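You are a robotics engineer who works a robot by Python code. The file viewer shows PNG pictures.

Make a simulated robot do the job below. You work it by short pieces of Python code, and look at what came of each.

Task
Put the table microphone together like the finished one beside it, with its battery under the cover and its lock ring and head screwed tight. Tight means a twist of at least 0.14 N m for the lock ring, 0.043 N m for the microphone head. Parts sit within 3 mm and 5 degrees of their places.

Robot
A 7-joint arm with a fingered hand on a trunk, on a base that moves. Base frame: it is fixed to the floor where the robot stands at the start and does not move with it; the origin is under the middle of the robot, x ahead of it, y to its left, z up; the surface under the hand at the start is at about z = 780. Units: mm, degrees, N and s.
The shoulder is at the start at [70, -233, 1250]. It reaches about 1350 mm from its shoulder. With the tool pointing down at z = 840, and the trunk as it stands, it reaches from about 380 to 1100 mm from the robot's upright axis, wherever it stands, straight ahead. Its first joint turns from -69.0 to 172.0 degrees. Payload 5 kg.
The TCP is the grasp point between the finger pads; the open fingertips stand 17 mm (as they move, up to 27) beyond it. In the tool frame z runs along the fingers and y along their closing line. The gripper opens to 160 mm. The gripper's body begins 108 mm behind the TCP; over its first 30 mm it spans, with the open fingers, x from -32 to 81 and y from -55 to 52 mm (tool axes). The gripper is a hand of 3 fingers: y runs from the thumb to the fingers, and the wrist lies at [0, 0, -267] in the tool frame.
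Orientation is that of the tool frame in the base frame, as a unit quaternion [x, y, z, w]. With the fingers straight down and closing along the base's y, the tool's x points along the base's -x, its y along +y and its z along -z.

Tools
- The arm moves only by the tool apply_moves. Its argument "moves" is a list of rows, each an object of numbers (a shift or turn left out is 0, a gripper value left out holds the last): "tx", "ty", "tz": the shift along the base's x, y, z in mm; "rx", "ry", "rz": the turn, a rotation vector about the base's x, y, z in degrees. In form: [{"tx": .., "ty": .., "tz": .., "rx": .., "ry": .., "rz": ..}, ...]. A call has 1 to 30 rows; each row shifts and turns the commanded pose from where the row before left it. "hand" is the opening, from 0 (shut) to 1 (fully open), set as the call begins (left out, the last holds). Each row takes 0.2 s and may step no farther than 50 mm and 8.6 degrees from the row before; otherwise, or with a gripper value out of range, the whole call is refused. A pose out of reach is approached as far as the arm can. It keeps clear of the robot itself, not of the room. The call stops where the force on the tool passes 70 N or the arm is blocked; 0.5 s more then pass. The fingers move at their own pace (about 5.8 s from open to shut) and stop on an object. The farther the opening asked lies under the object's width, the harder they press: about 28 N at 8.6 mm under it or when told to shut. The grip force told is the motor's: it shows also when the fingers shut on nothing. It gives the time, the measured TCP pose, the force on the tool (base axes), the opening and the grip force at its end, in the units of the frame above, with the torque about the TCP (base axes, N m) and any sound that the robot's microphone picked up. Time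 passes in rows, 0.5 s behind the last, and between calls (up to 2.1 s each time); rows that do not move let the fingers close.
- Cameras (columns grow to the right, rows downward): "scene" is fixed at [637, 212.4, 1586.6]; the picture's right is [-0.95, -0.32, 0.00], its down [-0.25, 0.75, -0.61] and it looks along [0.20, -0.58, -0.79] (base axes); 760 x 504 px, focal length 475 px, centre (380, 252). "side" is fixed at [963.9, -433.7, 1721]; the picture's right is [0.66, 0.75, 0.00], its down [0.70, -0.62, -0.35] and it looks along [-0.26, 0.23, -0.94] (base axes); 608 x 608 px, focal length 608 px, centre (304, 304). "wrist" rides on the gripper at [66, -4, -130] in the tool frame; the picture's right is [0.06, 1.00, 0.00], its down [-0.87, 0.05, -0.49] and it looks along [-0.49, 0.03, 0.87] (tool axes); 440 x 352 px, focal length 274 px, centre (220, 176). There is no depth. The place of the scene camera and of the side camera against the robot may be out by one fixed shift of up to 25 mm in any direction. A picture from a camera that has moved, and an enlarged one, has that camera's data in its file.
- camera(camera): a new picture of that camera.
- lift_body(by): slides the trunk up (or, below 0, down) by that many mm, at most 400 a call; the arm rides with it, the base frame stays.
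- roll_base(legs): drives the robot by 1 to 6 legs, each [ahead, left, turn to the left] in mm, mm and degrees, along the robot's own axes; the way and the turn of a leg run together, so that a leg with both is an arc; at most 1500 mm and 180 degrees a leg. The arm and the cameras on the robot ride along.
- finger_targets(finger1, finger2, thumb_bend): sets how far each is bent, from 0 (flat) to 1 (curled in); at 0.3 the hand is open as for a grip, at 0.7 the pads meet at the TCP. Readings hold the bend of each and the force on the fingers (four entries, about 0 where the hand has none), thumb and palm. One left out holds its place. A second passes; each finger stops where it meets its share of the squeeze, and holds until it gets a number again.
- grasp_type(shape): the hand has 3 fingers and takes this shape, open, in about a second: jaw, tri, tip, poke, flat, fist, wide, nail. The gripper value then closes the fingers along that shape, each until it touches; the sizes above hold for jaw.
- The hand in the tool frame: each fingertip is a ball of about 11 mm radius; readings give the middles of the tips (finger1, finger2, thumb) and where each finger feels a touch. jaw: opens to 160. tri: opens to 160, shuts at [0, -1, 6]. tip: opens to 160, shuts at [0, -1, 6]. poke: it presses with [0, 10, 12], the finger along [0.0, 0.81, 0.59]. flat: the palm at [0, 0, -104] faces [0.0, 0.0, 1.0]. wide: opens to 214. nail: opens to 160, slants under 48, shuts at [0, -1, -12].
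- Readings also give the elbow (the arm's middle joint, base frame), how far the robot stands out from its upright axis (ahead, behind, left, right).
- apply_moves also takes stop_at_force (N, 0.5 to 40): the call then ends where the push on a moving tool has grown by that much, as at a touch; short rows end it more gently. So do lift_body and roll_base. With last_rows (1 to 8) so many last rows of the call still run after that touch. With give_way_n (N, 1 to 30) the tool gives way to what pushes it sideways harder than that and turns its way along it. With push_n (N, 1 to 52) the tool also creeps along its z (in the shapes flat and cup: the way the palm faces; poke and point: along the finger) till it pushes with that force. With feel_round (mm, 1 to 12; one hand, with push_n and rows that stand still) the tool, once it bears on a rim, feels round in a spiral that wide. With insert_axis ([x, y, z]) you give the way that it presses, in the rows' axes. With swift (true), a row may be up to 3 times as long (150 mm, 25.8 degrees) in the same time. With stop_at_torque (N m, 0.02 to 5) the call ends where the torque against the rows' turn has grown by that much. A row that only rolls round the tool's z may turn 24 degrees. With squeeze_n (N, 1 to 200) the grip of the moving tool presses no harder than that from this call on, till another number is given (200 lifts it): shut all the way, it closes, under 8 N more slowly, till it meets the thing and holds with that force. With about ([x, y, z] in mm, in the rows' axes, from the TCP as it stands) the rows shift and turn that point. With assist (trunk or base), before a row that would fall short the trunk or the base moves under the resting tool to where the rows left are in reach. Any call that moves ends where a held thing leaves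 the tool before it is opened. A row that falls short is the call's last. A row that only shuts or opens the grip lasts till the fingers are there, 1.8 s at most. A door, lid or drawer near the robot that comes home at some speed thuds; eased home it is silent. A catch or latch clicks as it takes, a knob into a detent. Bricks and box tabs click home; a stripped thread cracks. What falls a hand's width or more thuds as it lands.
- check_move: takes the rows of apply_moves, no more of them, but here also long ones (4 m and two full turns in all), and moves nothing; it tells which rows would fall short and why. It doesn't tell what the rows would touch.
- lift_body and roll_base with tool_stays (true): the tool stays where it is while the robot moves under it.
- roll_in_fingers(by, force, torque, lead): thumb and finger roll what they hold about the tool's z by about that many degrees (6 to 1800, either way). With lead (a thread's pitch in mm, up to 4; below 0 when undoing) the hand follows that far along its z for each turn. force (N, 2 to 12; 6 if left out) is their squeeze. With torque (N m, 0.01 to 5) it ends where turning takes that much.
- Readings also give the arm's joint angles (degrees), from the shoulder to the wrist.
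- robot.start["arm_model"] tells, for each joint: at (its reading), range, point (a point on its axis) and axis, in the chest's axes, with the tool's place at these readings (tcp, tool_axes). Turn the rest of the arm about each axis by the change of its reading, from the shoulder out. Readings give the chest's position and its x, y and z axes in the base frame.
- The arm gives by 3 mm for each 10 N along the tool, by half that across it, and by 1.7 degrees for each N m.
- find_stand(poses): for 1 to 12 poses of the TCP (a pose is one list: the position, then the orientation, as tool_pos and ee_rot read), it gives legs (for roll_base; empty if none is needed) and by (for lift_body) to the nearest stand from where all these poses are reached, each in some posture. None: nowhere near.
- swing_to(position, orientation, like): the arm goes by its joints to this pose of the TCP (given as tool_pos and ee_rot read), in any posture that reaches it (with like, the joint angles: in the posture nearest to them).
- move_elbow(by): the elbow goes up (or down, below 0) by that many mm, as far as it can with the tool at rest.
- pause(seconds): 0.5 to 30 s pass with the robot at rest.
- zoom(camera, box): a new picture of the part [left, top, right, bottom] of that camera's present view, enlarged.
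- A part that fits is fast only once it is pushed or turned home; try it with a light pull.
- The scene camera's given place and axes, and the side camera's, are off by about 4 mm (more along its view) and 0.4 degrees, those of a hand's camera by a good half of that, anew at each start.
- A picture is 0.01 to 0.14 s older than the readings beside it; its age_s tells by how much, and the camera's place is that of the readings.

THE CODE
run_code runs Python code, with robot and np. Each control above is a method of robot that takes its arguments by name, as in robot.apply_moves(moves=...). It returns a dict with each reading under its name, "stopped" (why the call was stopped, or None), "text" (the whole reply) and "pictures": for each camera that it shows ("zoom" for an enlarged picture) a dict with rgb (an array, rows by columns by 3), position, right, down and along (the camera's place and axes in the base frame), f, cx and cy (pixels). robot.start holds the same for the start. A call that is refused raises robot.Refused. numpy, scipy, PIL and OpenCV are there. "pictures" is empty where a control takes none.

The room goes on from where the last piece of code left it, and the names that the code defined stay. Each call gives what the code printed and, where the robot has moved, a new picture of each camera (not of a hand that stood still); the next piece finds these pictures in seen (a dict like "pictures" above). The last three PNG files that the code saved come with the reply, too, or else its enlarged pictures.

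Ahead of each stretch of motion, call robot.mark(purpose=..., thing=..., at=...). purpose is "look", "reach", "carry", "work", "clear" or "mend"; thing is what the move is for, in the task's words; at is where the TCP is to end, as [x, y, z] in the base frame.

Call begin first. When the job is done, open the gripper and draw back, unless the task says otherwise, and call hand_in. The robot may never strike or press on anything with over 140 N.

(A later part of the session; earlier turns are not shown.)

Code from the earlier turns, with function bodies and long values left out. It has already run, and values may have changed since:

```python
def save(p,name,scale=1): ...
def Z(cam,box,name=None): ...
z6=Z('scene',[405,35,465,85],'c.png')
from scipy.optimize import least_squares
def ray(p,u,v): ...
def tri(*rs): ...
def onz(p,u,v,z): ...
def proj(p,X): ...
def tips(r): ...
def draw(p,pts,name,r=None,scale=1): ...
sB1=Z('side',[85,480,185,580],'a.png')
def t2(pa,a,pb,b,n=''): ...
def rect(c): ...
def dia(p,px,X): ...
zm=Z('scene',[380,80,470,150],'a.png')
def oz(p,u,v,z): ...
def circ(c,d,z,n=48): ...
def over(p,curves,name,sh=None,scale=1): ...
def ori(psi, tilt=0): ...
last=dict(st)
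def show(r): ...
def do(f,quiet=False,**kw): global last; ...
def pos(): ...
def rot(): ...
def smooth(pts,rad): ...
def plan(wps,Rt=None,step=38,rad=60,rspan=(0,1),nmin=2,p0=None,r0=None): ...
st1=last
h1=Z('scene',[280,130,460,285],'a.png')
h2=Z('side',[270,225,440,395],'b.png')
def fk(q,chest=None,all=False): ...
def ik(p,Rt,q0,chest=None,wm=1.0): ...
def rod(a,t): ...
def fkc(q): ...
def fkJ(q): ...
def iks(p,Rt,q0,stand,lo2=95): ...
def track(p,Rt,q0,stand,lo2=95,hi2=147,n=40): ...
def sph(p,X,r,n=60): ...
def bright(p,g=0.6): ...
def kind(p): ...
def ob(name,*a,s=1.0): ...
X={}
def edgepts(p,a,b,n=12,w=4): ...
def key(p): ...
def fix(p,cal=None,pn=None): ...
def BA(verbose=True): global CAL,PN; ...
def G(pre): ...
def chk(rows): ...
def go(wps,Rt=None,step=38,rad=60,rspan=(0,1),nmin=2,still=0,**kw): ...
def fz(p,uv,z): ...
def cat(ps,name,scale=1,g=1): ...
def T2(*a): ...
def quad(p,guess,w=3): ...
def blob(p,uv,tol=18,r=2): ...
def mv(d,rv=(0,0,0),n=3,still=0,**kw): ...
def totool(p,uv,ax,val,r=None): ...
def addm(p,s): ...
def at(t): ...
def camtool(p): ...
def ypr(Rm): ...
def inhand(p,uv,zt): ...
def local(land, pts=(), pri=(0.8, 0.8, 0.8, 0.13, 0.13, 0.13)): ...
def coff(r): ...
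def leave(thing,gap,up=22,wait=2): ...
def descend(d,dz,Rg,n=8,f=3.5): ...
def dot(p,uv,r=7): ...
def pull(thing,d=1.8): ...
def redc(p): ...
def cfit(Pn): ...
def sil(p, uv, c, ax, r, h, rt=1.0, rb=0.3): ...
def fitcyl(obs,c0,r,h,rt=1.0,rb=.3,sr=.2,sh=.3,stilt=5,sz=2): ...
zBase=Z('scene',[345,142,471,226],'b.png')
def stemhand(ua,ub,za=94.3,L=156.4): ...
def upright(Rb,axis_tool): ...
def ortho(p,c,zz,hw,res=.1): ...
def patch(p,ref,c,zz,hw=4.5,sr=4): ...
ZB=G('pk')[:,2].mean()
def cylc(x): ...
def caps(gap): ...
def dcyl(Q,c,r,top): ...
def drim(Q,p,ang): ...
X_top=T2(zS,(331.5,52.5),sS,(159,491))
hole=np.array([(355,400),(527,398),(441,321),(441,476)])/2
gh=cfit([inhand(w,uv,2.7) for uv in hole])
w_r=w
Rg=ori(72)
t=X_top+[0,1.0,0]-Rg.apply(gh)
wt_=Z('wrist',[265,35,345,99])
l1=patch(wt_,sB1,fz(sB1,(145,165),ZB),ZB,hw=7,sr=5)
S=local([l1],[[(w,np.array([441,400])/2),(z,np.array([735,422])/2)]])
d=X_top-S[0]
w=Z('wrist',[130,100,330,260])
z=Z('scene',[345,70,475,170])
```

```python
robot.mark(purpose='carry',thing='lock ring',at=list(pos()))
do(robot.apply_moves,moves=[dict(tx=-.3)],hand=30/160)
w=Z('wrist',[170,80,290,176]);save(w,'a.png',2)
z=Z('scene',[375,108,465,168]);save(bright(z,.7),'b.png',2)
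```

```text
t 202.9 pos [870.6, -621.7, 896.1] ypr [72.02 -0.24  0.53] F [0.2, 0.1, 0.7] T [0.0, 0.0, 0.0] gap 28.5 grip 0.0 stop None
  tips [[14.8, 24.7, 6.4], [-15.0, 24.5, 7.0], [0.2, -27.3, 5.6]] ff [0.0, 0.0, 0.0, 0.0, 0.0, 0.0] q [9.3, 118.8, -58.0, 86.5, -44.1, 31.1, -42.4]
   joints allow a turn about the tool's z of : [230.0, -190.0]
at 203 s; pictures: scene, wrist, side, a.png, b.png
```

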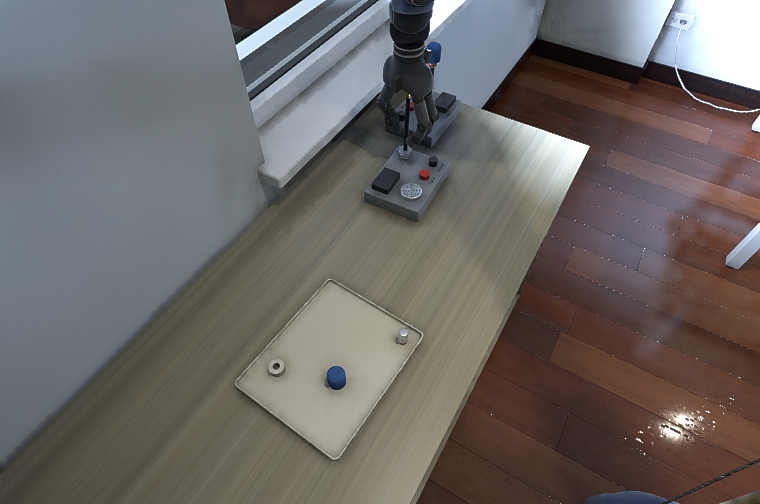

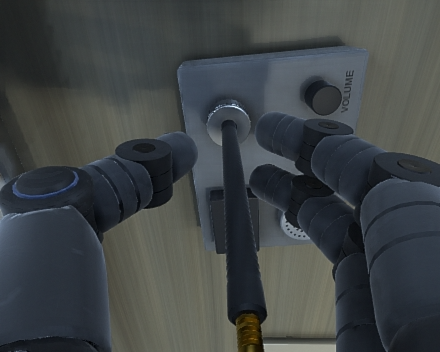

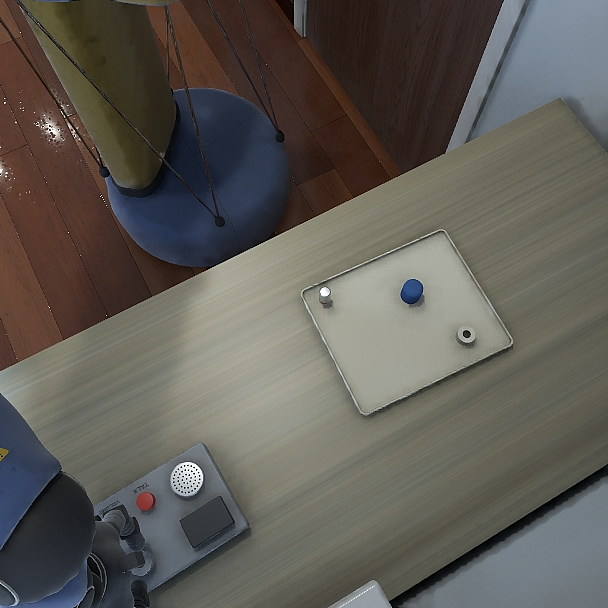

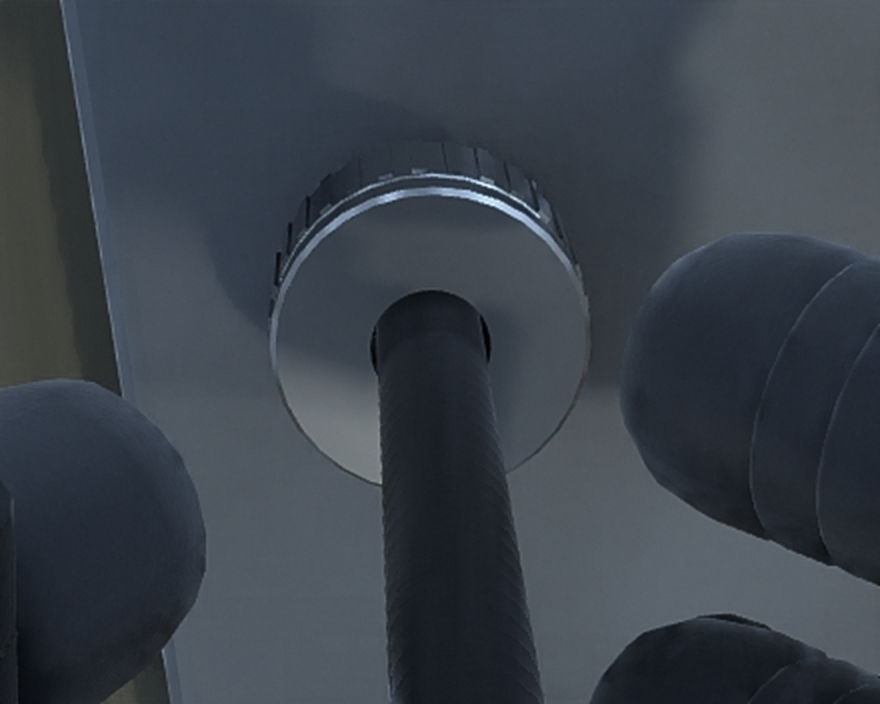

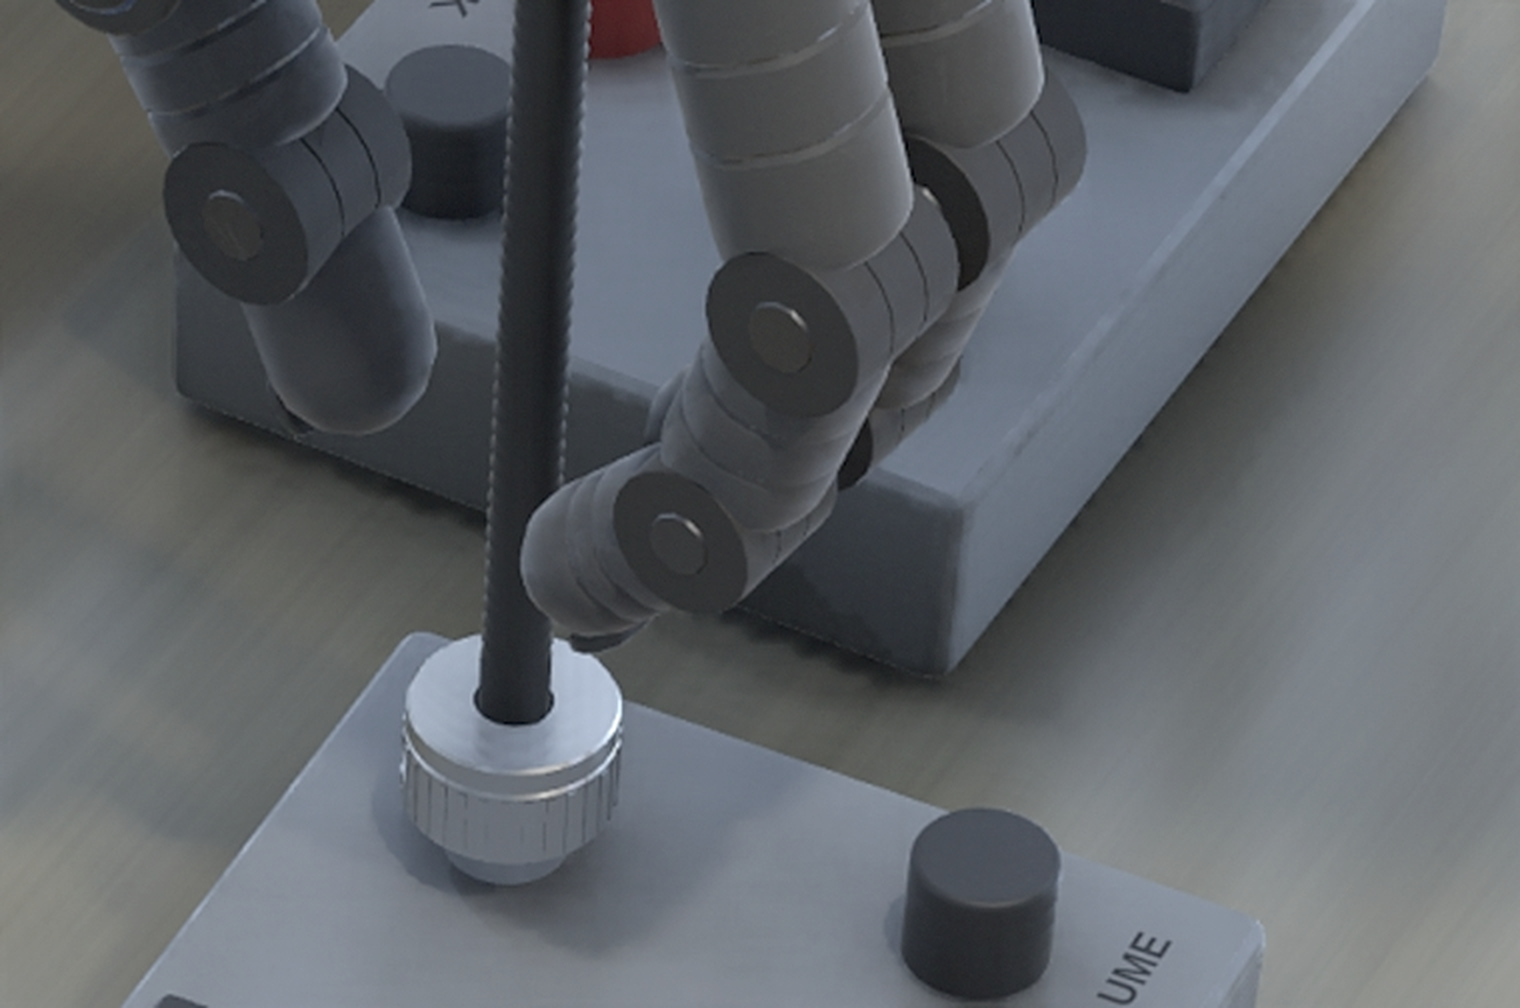

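```python
def zax(p,uv,c):
    o,d=ray(fix(p),*uv);t=((np.array(c[:2])-o[:2])@d[:2])/(d[:2]@d[:2]);q=o+t*d;return round(q[2],2),round(float(np.linalg.norm(q[:2]-c[:2])),2)
print('our ring top',zax(z,(514/2,703/2),X['socket']))
# finished model: rigid fit from grille, key and knob tops
ours=np.array([X['gtop'],fz(zBase,(480,186),831.9),fz(z,(985/2,857/2),835.9)]);print(ours,X['talk'],X['vol'])
fin=np.array([fz(zm,(363,96),830),fz(zm,(277,179),831.9),fz(zm,(212.5,241),835.9)])
A=ours[:,:2]-ours[:,:2].mean(0);B=fin[:,:2]-fin[:,:2].mean(0);th=np.arctan2((A[:,0]*B[:,1]-A[:,1]*B[:,0]).sum(),(A*B).sum());Rz=np.array([[np.cos(th),-np.sin(th)],[np.sin(th),np.cos(th)]])
FS=Rz@(X['socket'][:2]-ours[:,:2].mean(0))+fin[:,:2].mean(0);print(np.degrees(th),FS,A@Rz.T-B)
print('model ring top',zax(zm,(398.5,274),FS),'foam top edge',zax(z6,(376,71),FS),'head bottom edge',zax(z6,(355,332),FS))
AX0=np.r_[X['socket'][:2]+[0.6,1.2]]
def ringpose(psi,th,zc,off=(0,2.2,5.6)):
    Rg=ori(psi,th);return np.r_[AX0,zc]-Rg.apply(off),Rg
def rows_through(poses,p0=None,r0=None):
    p0=pos() if p0 is None else p0;r0=rot() if r0 is None else r0;rows=[]
    for p,Rg in poses:
        d=p-p0;rv=(Rg*r0.inv()).as_rotvec(degrees=True);rows.append(dict(zip(['tx','ty','tz','rx','ry','rz'],map(float,np.r_[d,rv]))));p0,r0=p,Rg
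    return rows
print(ori(0,25).apply([0,0,-267]))
for a,b in [(50,-125)]:
    ps=[ringpose(a,25,890),ringpose(a,25,838)]+[ringpose(p,25,838) for p in np.linspace(a,b,22)[1:]]
    print(robot.check_move(moves=rows_through(ps))['text'])
for psi in (60,55,50,45,40):
    p,Rg=ringpose(psi,25,838);cam=p+Rg.apply(np.array([[x,y,z_] for x in(55,88) for y in(-22,14) for z_ in(-120,-165)]));body=p+Rg.apply(np.array([[x,y,z_] for x in(-32,32) for y in(-55,55) for z_ in(-108,-165)]+[[0,0,-210],[0,0,-267]]))
    print(psi,np.linalg.norm(cam[:,:2]-FS,axis=1).min().round(0),np.linalg.norm(body[:,:2]-FS,axis=1).round(0),body[-2:,2])
```

```text
our ring top (np.float64(844.75), 0.18)
[[ 819.83 -511.47  829.99]
 [ 806.18 -573.06  831.9 ]
 [ 798.6  -620.92  835.9 ]] [ 805.91 -572.14  827.57] [ 798.2  -619.66  828.82]
178.13745348443814 [ 850.57 -760.97] [[-0.03  0.79]
 [ 0.42 -0.27]
 [-0.39 -0.51]]
model ring top (np.float64(839.37), 0.36) foam top edge (np.float64(1038.54), 0.61) head bottom edge (np.float64(976.92), 0.18)
[-112.84    0.    241.98]
every row is in reach
fingertips at the last pose, as now bent (base frame): [[893.0, -620.0, 830.0], [877.0, -643.0, 842.0], [843.0, -601.0, 838.0]]
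60 32.0 [112.  88. 156. 140.  54.  30. 121. 113.  67.  56.] [1033.4  1085.06]
55 43.0 [107.  83. 160. 145.  49.  26. 129. 122.  73.  66.] [1033.4  1085.06]
50 54.0 [102.  79. 165. 151.  47.  27. 137. 132.  81.  76.] [1033.4  1085.06]
45 64.0 [ 98.  75. 169. 157.  46.  32. 145. 141.  88.  86.] [1033.4  1085.06]
40 73.0 [ 94.  73. 172. 162.  48.  40. 152. 150.  96.  96.] [1033.4  1085.06]
at 203 s; pictures: scene, wrist, side
```

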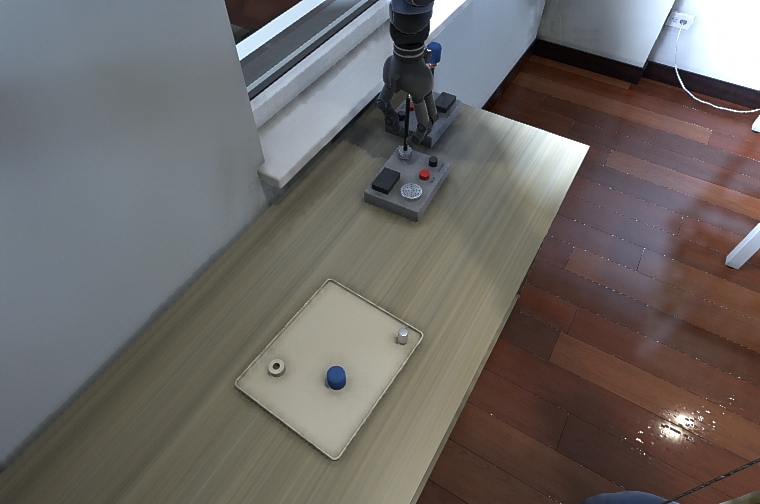

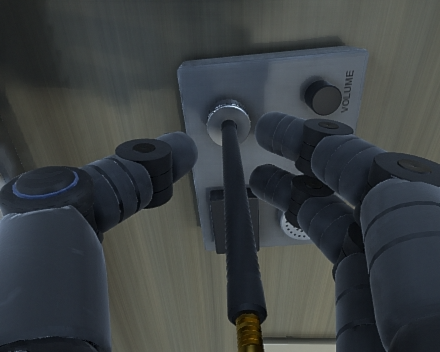

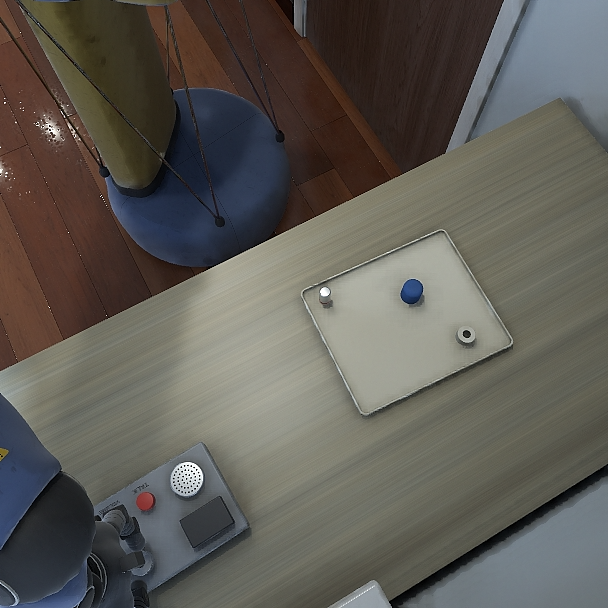

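```python
zh=Z('scene',[345,70,475,170])
for uv,y in [((220,172),8),((226,224),8),((258,180),0),((266,225),20),((279,262),35),((283,280),38),((300,299),38),((425,245),35)]: print(uv,totool(h1,uv,1,y,st1))
for uv in [(567,215),(622,238),(571,78),(625,102)]: print(uv,totool(zh,np.array(uv)/2,0,-50))
print('stem',rot().inv().apply(X_top-pos()))
for uv,y in [((508,194),-8),((480,273),-8),((437,262),-8),((400,310),-25),((385,350),-30),((212,300),-30)]: print(uv,totool(h2,uv,1,y,st1))
```

```text
(220, 172) [ -50.46    8.   -157.75]
(226, 224) [ -50.81    8.   -127.28]
(258, 180) [ -34.48    0.   -142.11]
(266, 225) [ -35.01   20.   -135.1 ]
(279, 262) [ -32.64   35.   -127.54]
(283, 280) [ -32.     38.   -119.42]
(300, 299) [ -25.49   38.   -105.67]
(425, 245) [  30.17   35.   -122.95]
(567, 215) [ -50.     -5.13 -127.41]
(622, 238) [ -50.      8.28 -127.44]
(571, 78) [ -50.     -4.63 -157.63]
(625, 102) [ -50.      8.21 -157.2 ]
stem [ -1.04   4.96 -96.94]
(508, 194) [ -48.37   -8.   -191.57]
(480, 273) [ -49.95   -8.   -131.87]
(437, 262) [ -37.01   -8.   -131.05]
(400, 310) [ -30.38  -25.   -128.98]
(385, 350) [ -29.8   -30.   -105.56]
(212, 300) [  24.92  -30.   -105.98]
at 203 s; pictures: 361_zoom.png
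```

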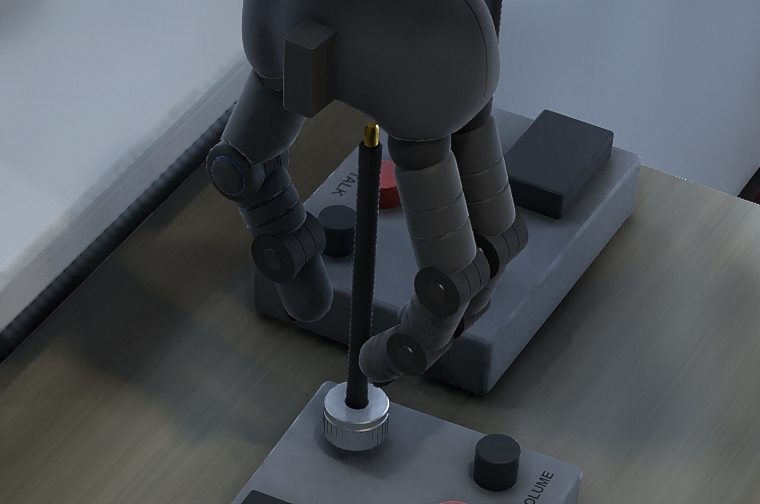

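```python
def leanR(psi,th,ph):
    up=np.array([-np.sin(np.radians(th)),np.sin(np.radians(ph)),0]);up[2]=-np.sqrt(1-up@up)
    return upright(ori(psi),up) if th+ph>0 else ori(psi)
OFF=np.array([0,2.2,5.6])
AX0=(pos()+rot().apply([-0.6,2.6,5.6]))[:2];print(AX0)
AX0=(AX0+camtool(w)[0][:2]+rot().apply([-0.6,2.6,5.6])[:2])/2;print(AX0)
def ringpose(psi,zc,k=1):
    Rg=leanR(psi,22*k,6.5*k);return np.r_[AX0,zc]-Rg.apply(OFF),Rg
z0=pos()[2]-5.6
ps=[ringpose(72-24*k,z0,k) for k in(.08,.26,.48,.70,.89)]+[ringpose(48,zc) for zc in(z0-2,z0-10,z0-23,z0-37,843.5,840,838.3)]
rows=rows_through(ps);chk(rows)
robot.mark(purpose='reach',thing='lock ring',at=list(ps[-1][0]))
do(robot.apply_moves,moves=rows,hand=33/160,stop_at_force=5);print(ps[-1][0])
w=Z('wrist',[150,100,310,228]);save(bright(w,.8),'a.png',2)
z=Z('scene',[360,80,490,180]);save(bright(z,.7),'b.png',2)
```

```text
[ 868.27 -620.29]
[ 867.84 -619.72]
t 206.7 pos [865.3, -621.4, 842.8] ypr [ 46.64 -21.67   6.58] F [1.0, 0.0, -1.5] T [-0.04, 0.01, 0.03] gap 32.2 grip 0.1 stop None
  tips [[14.8, 26.8, 5.8], [-15.2, 26.5, 6.6], [-0.3, -29.4, 4.5]] ff [0.0, 0.0, 0.0, 0.0, 0.0, 0.1] q [37.4, 114.7, -82.7, 82.8, -29.8, 39.4, -21.3]
   joints allow a turn about the tool's z of : [220.0, -210.0]
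[ 868.56 -623.13  843.2 ]
at 207 s; pictures: scene, wrist, side, a.png, b.png
```

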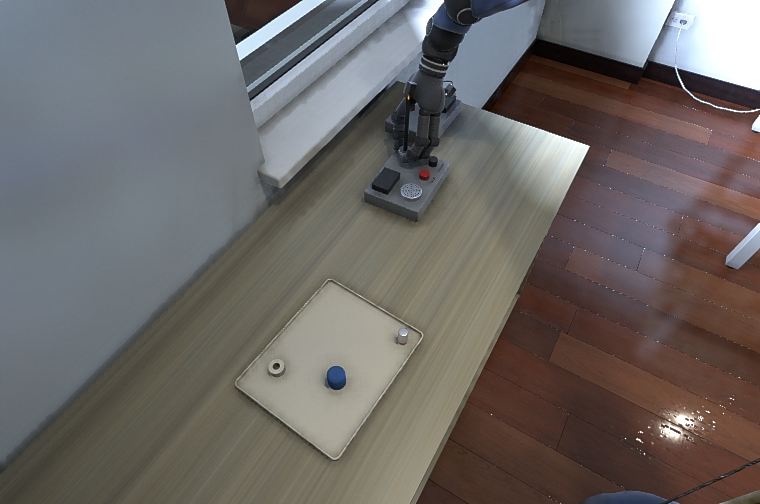

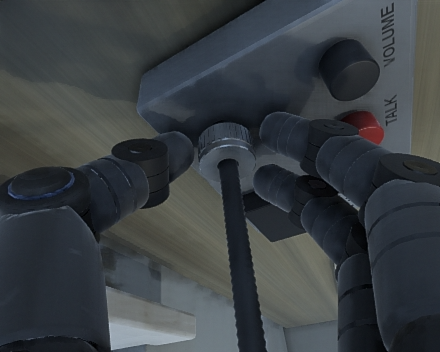

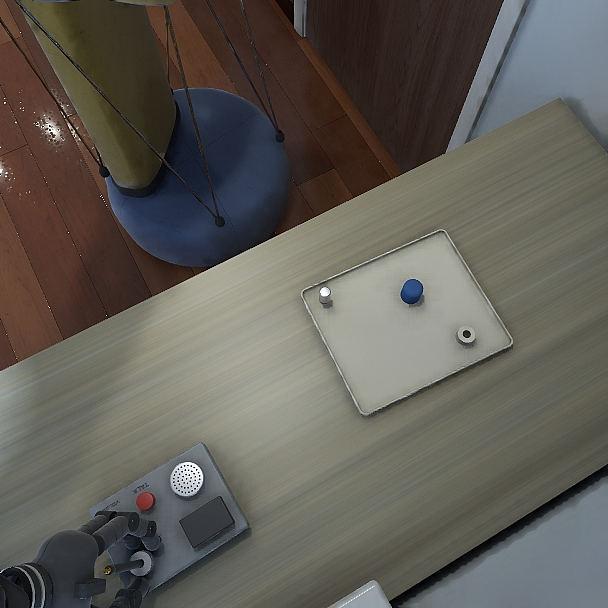

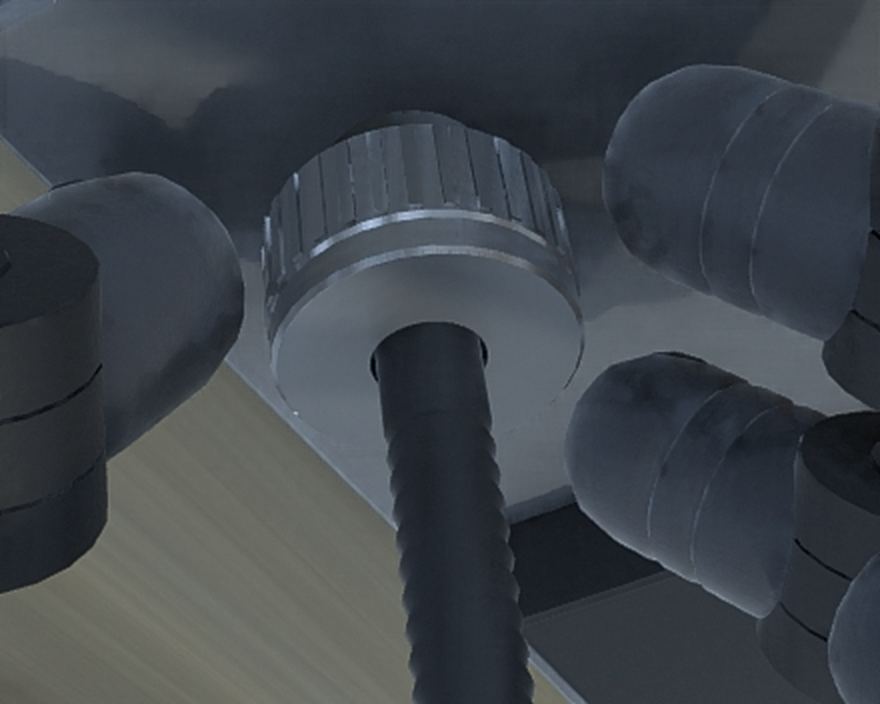

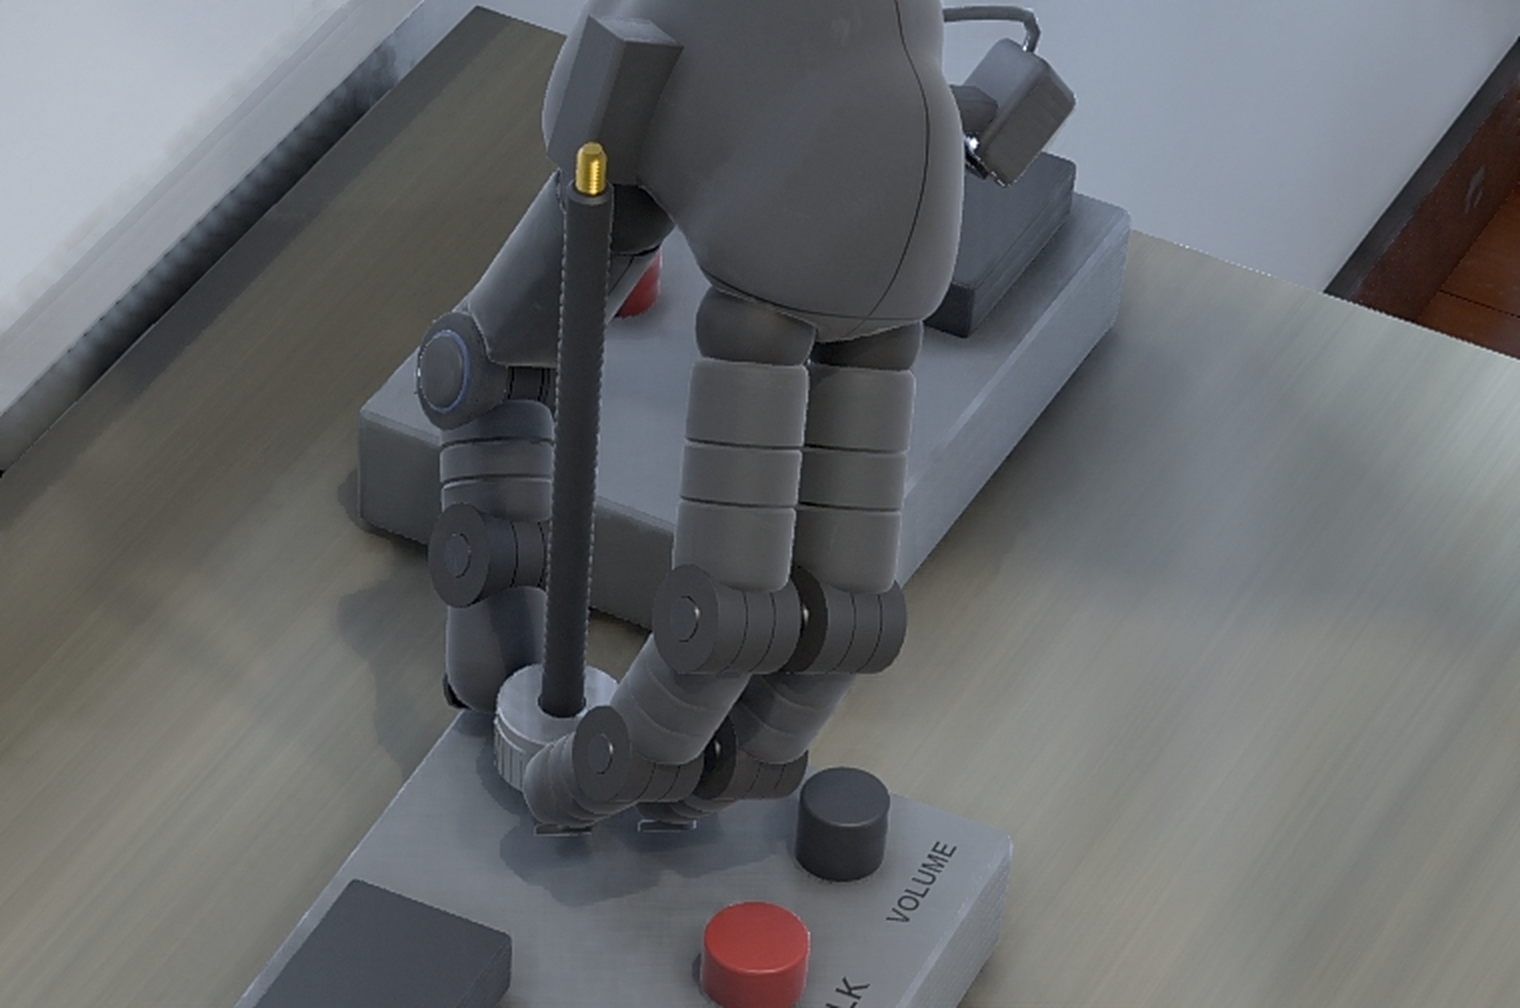

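```python
cfit([inhand(w_r,np.array(uv)/2,3.2) for uv in [(667,385),(235,470),(440,590),(330,565),(440,181),(300,225),(530,200),(655,460)]])
def ring_in_hand(p,pts,d,upt=None):
    pt,Rt=camtool(p);F=fix(p,pn={});n=Rt.inv().apply([0,0,1]) if upt is None else upt
    rs=[ray(F,*uv) for uv in pts];o=Rt.inv().apply(rs[0][0]-pt);ds=Rt.inv().apply([r_[1] for r_ in rs])
    def f(c):
        Q=o+ds*(((c-o)@n)/(ds@n))[:,None];return np.linalg.norm(Q-c,axis=1)-d/2
    s=least_squares(f,[0,0,0.]);return s.x,n,s.fun
rp=np.array([(270,360),(584,338),(430,246),(340,267),(520,263),(296,412),(562,392),(285,315),(570,300)])/2
for dd in (29.6,29.9): 
    c,n,res=ring_in_hand(w,rp,dd);print(c,res,'axis at tips',c+n*(5.6-c[2])/n[2])
pt,Rt=camtool(w);print(pt,Rt.inv().apply(fz(w,(429/2,354/2),843.5)-pt))
s=Z('side',[70,500,178,608],'c.png')
```

```text
circle [-0.88  2.22] d 30.32 res [-0.11 -0.1  -0.01 -0.03  0.05  0.2  -0.23  0.21]
[-1.53  0.77 -2.01] [ 0.01  0.12  0.01  0.33 -0.36 -0.28  0.23  0.06 -0.15] axis at tips [ 1.51 -0.12  5.6 ]
[-2.19  0.85 -0.73] [ 0.01  0.12  0.01  0.33 -0.36 -0.28  0.23  0.06 -0.15] axis at tips [0.34 0.11 5.6 ]
[ 865.95 -621.61  842.42] [-2.12  1.05 -0.2 ]
at 207 s; pictures: c.png
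```

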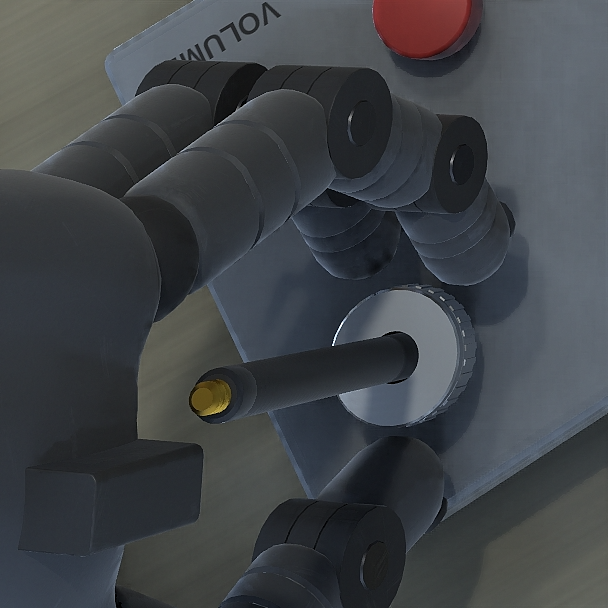

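```python
robot.mark(purpose='work',thing='lock ring',at=list(pos()))
e=rot().apply([0,-1.7,0])
do(robot.apply_moves,moves=[dict(tx=float(e[0]),ty=float(e[1])),dict(tz=0),dict(tz=0),dict(tz=0)],hand=0,squeeze_n=15)
w_0=Z('wrist',[150,100,310,228]);z_0=Z('scene',[375,120,465,180])
def turn(deg,step=8,dz=0,**kw):
    n=int(np.ceil(abs(deg)/step));ab=rot().apply(OFF)
    row=dict(rz=deg/n)
    if dz: row['tz']=dz/n
    return do(robot.apply_moves,moves=[row]*n,about=[float(a) for a in ab],**kw)
turn(-100,give_way_n=3,stop_at_torque=0.17)
w=Z('wrist',[150,100,310,228]);cat([w_0,w],'a.png',2,.8)
z=Z('scene',[375,120,465,180]);cat([z_0,z],'b.png',1,.7)
```

```text
t 207.9 pos [868.5, -623.2, 841.8] ypr [ 46.64 -21.67   6.58] F [1.1, 0.9, 0.4] T [-0.04, -0.05, -0.04] gap 19.2 grip 10.4 stop None
  tips [[15.2, 19.7, 5.8], [-14.8, 20.5, 6.9], [-0.3, -21.7, 5.4]] ff [4.1, 6.0, 0.0, 0.0, 10.7, 0.0] q [37.3, 114.6, -82.6, 82.5, -29.9, 39.5, -21.3]
   mean force : [0.35, 0.22, 0.23]
   touch : [[11.0, 13.7, 7.4], [-11.3, 14.9, 3.6], [-1.1, -12.4, 6.8]]
   joints allow a turn about the tool's z of : [220.0, -210.0]
t 211.0 pos [864.1, -620.4, 841.6] ypr [-53.58 -21.77   6.67] F [-0.9, 0.1, 0.6] T [0.0, 0.03, 0.02] gap 19.7 grip 12.6 stop None
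  tips [[15.2, 19.7, 5.8], [-14.8, 20.5, 6.9], [-0.3, -21.7, 5.4]] ff [6.6, 6.4, 0.0, 0.0, 11.2, 0.1] q [53.3, 115.3, -82.1, 101.5, -51.4, -11.2, 79.4]
   touch : [[10.4, 13.4, 5.4], [-10.0, 14.7, 3.9], [-0.4, -12.2, 6.4]]
   joints allow a turn about the tool's z of : [100.0, -300.0]
at 211 s; pictures: scene, wrist, side, a.png, b.png
```

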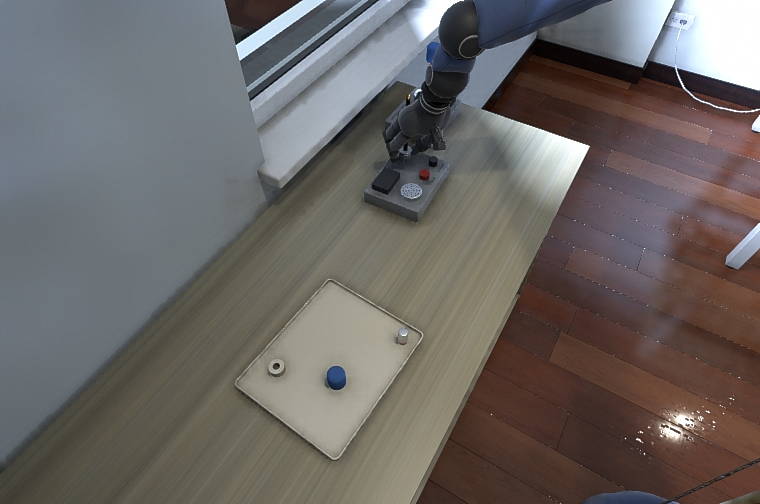

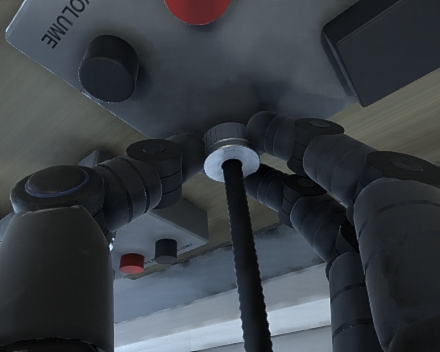

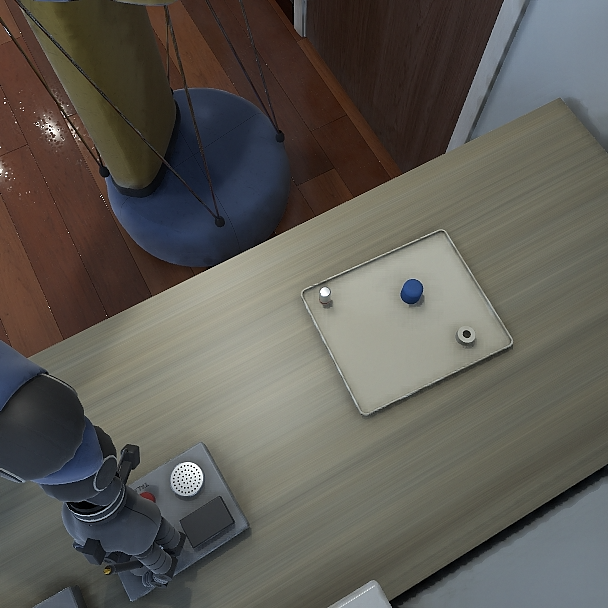

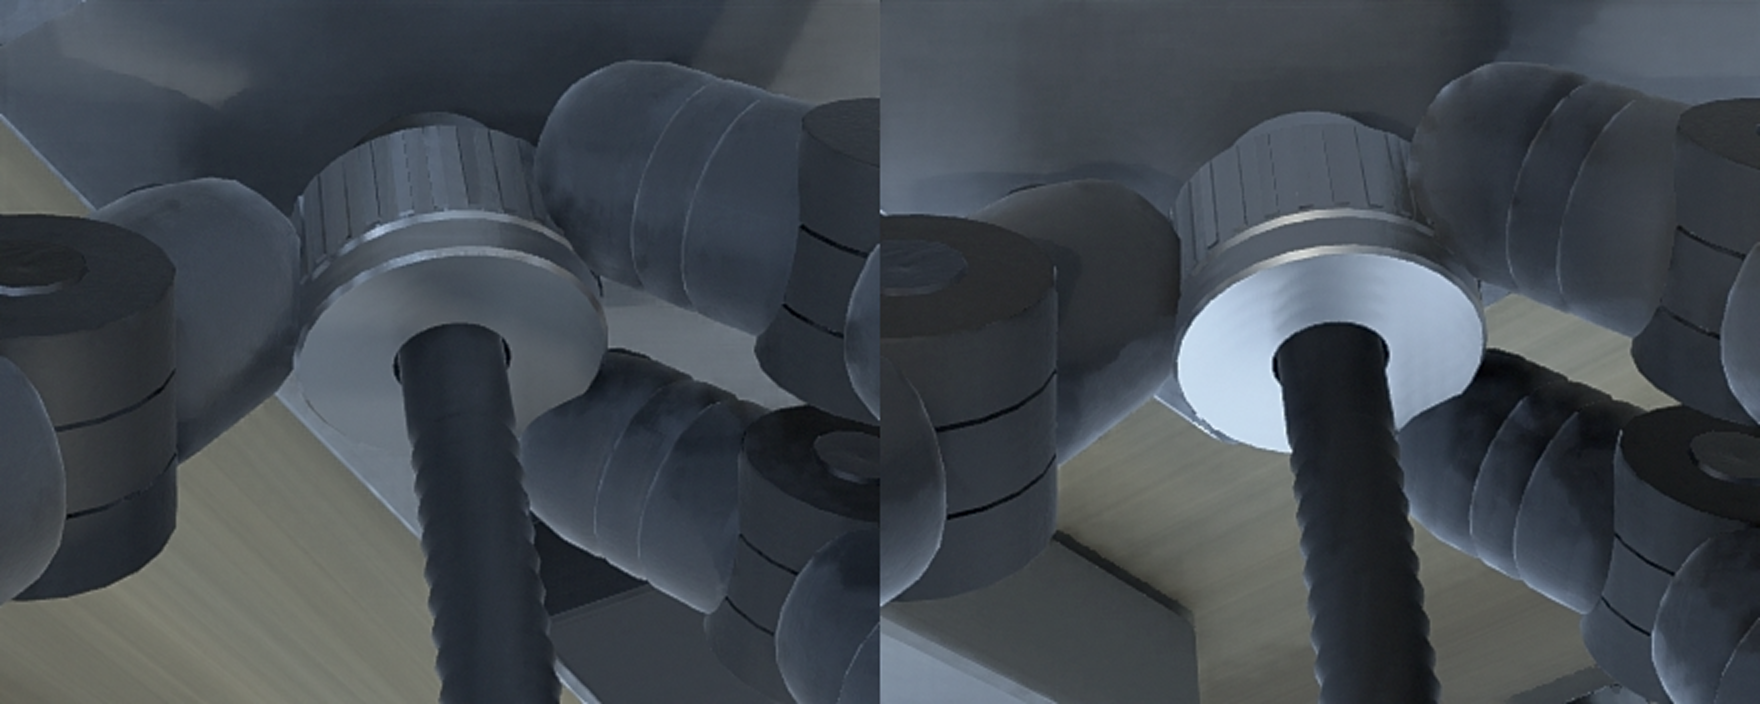

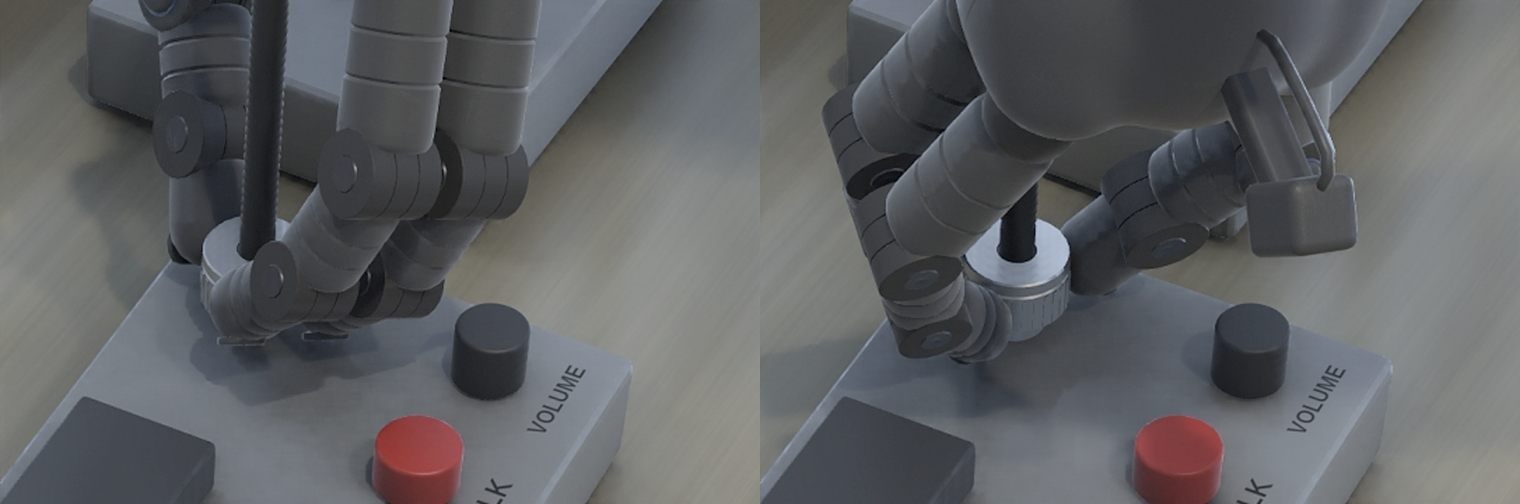

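```python
def ringview(name='b.png',zs=(844.75,839.5)):
    z=Z('scene',[384,136,426,168]);a=np.radians(np.linspace(-75,285,60))
    q=bright(z,.8);over(fix(q),[circ(X['socket'],11.5,zz) for zz in zs],name,sh=np.zeros(3));return z
z1_=ringview('a.png')
ab=rot().apply(OFF);print(robot.check_move(moves=[dict(rz=-8)]*11)['text'])
turn(-82,dz=-.5,give_way_n=3,stop_at_torque=0.17)
z2_=ringview('b.png')
w=Z('wrist',[150,100,310,228]);cat([w_0,w],'c.png',2,.8)
```

```text
every row is in reach
fingertips at the last pose, as now bent (base frame): [[887.0, -628.0, 833.0], [865.0, -646.0, 843.0], [849.0, -605.0, 835.0]]
t 213.8 pos [869.3, -608.8, 857.4] ypr [-135.41  -20.69    7.31] F [11.4, 12.1, 35.6] T [0.28, -0.27, 0.09] gap 12.4 grip 15.5 stop None
  tips [[14.8, 4.9, -2.0], [-15.0, 8.5, 2.7], [0.4, -3.5, -2.3]] ff [31.7, 0.0, 0.0, 0.0, 25.5, 0.0] q [20.8, 101.1, -44.6, 80.5, -84.9, -0.6, 156.8]
   touch : [[12.7, 3.4, 6.0], None, [4.4, -1.0, 8.9]]
   joints allow a turn about the tool's z of : [10.0, -360.0]
at 214 s; pictures: scene, wrist, side, a.png, b.png, c.png
```

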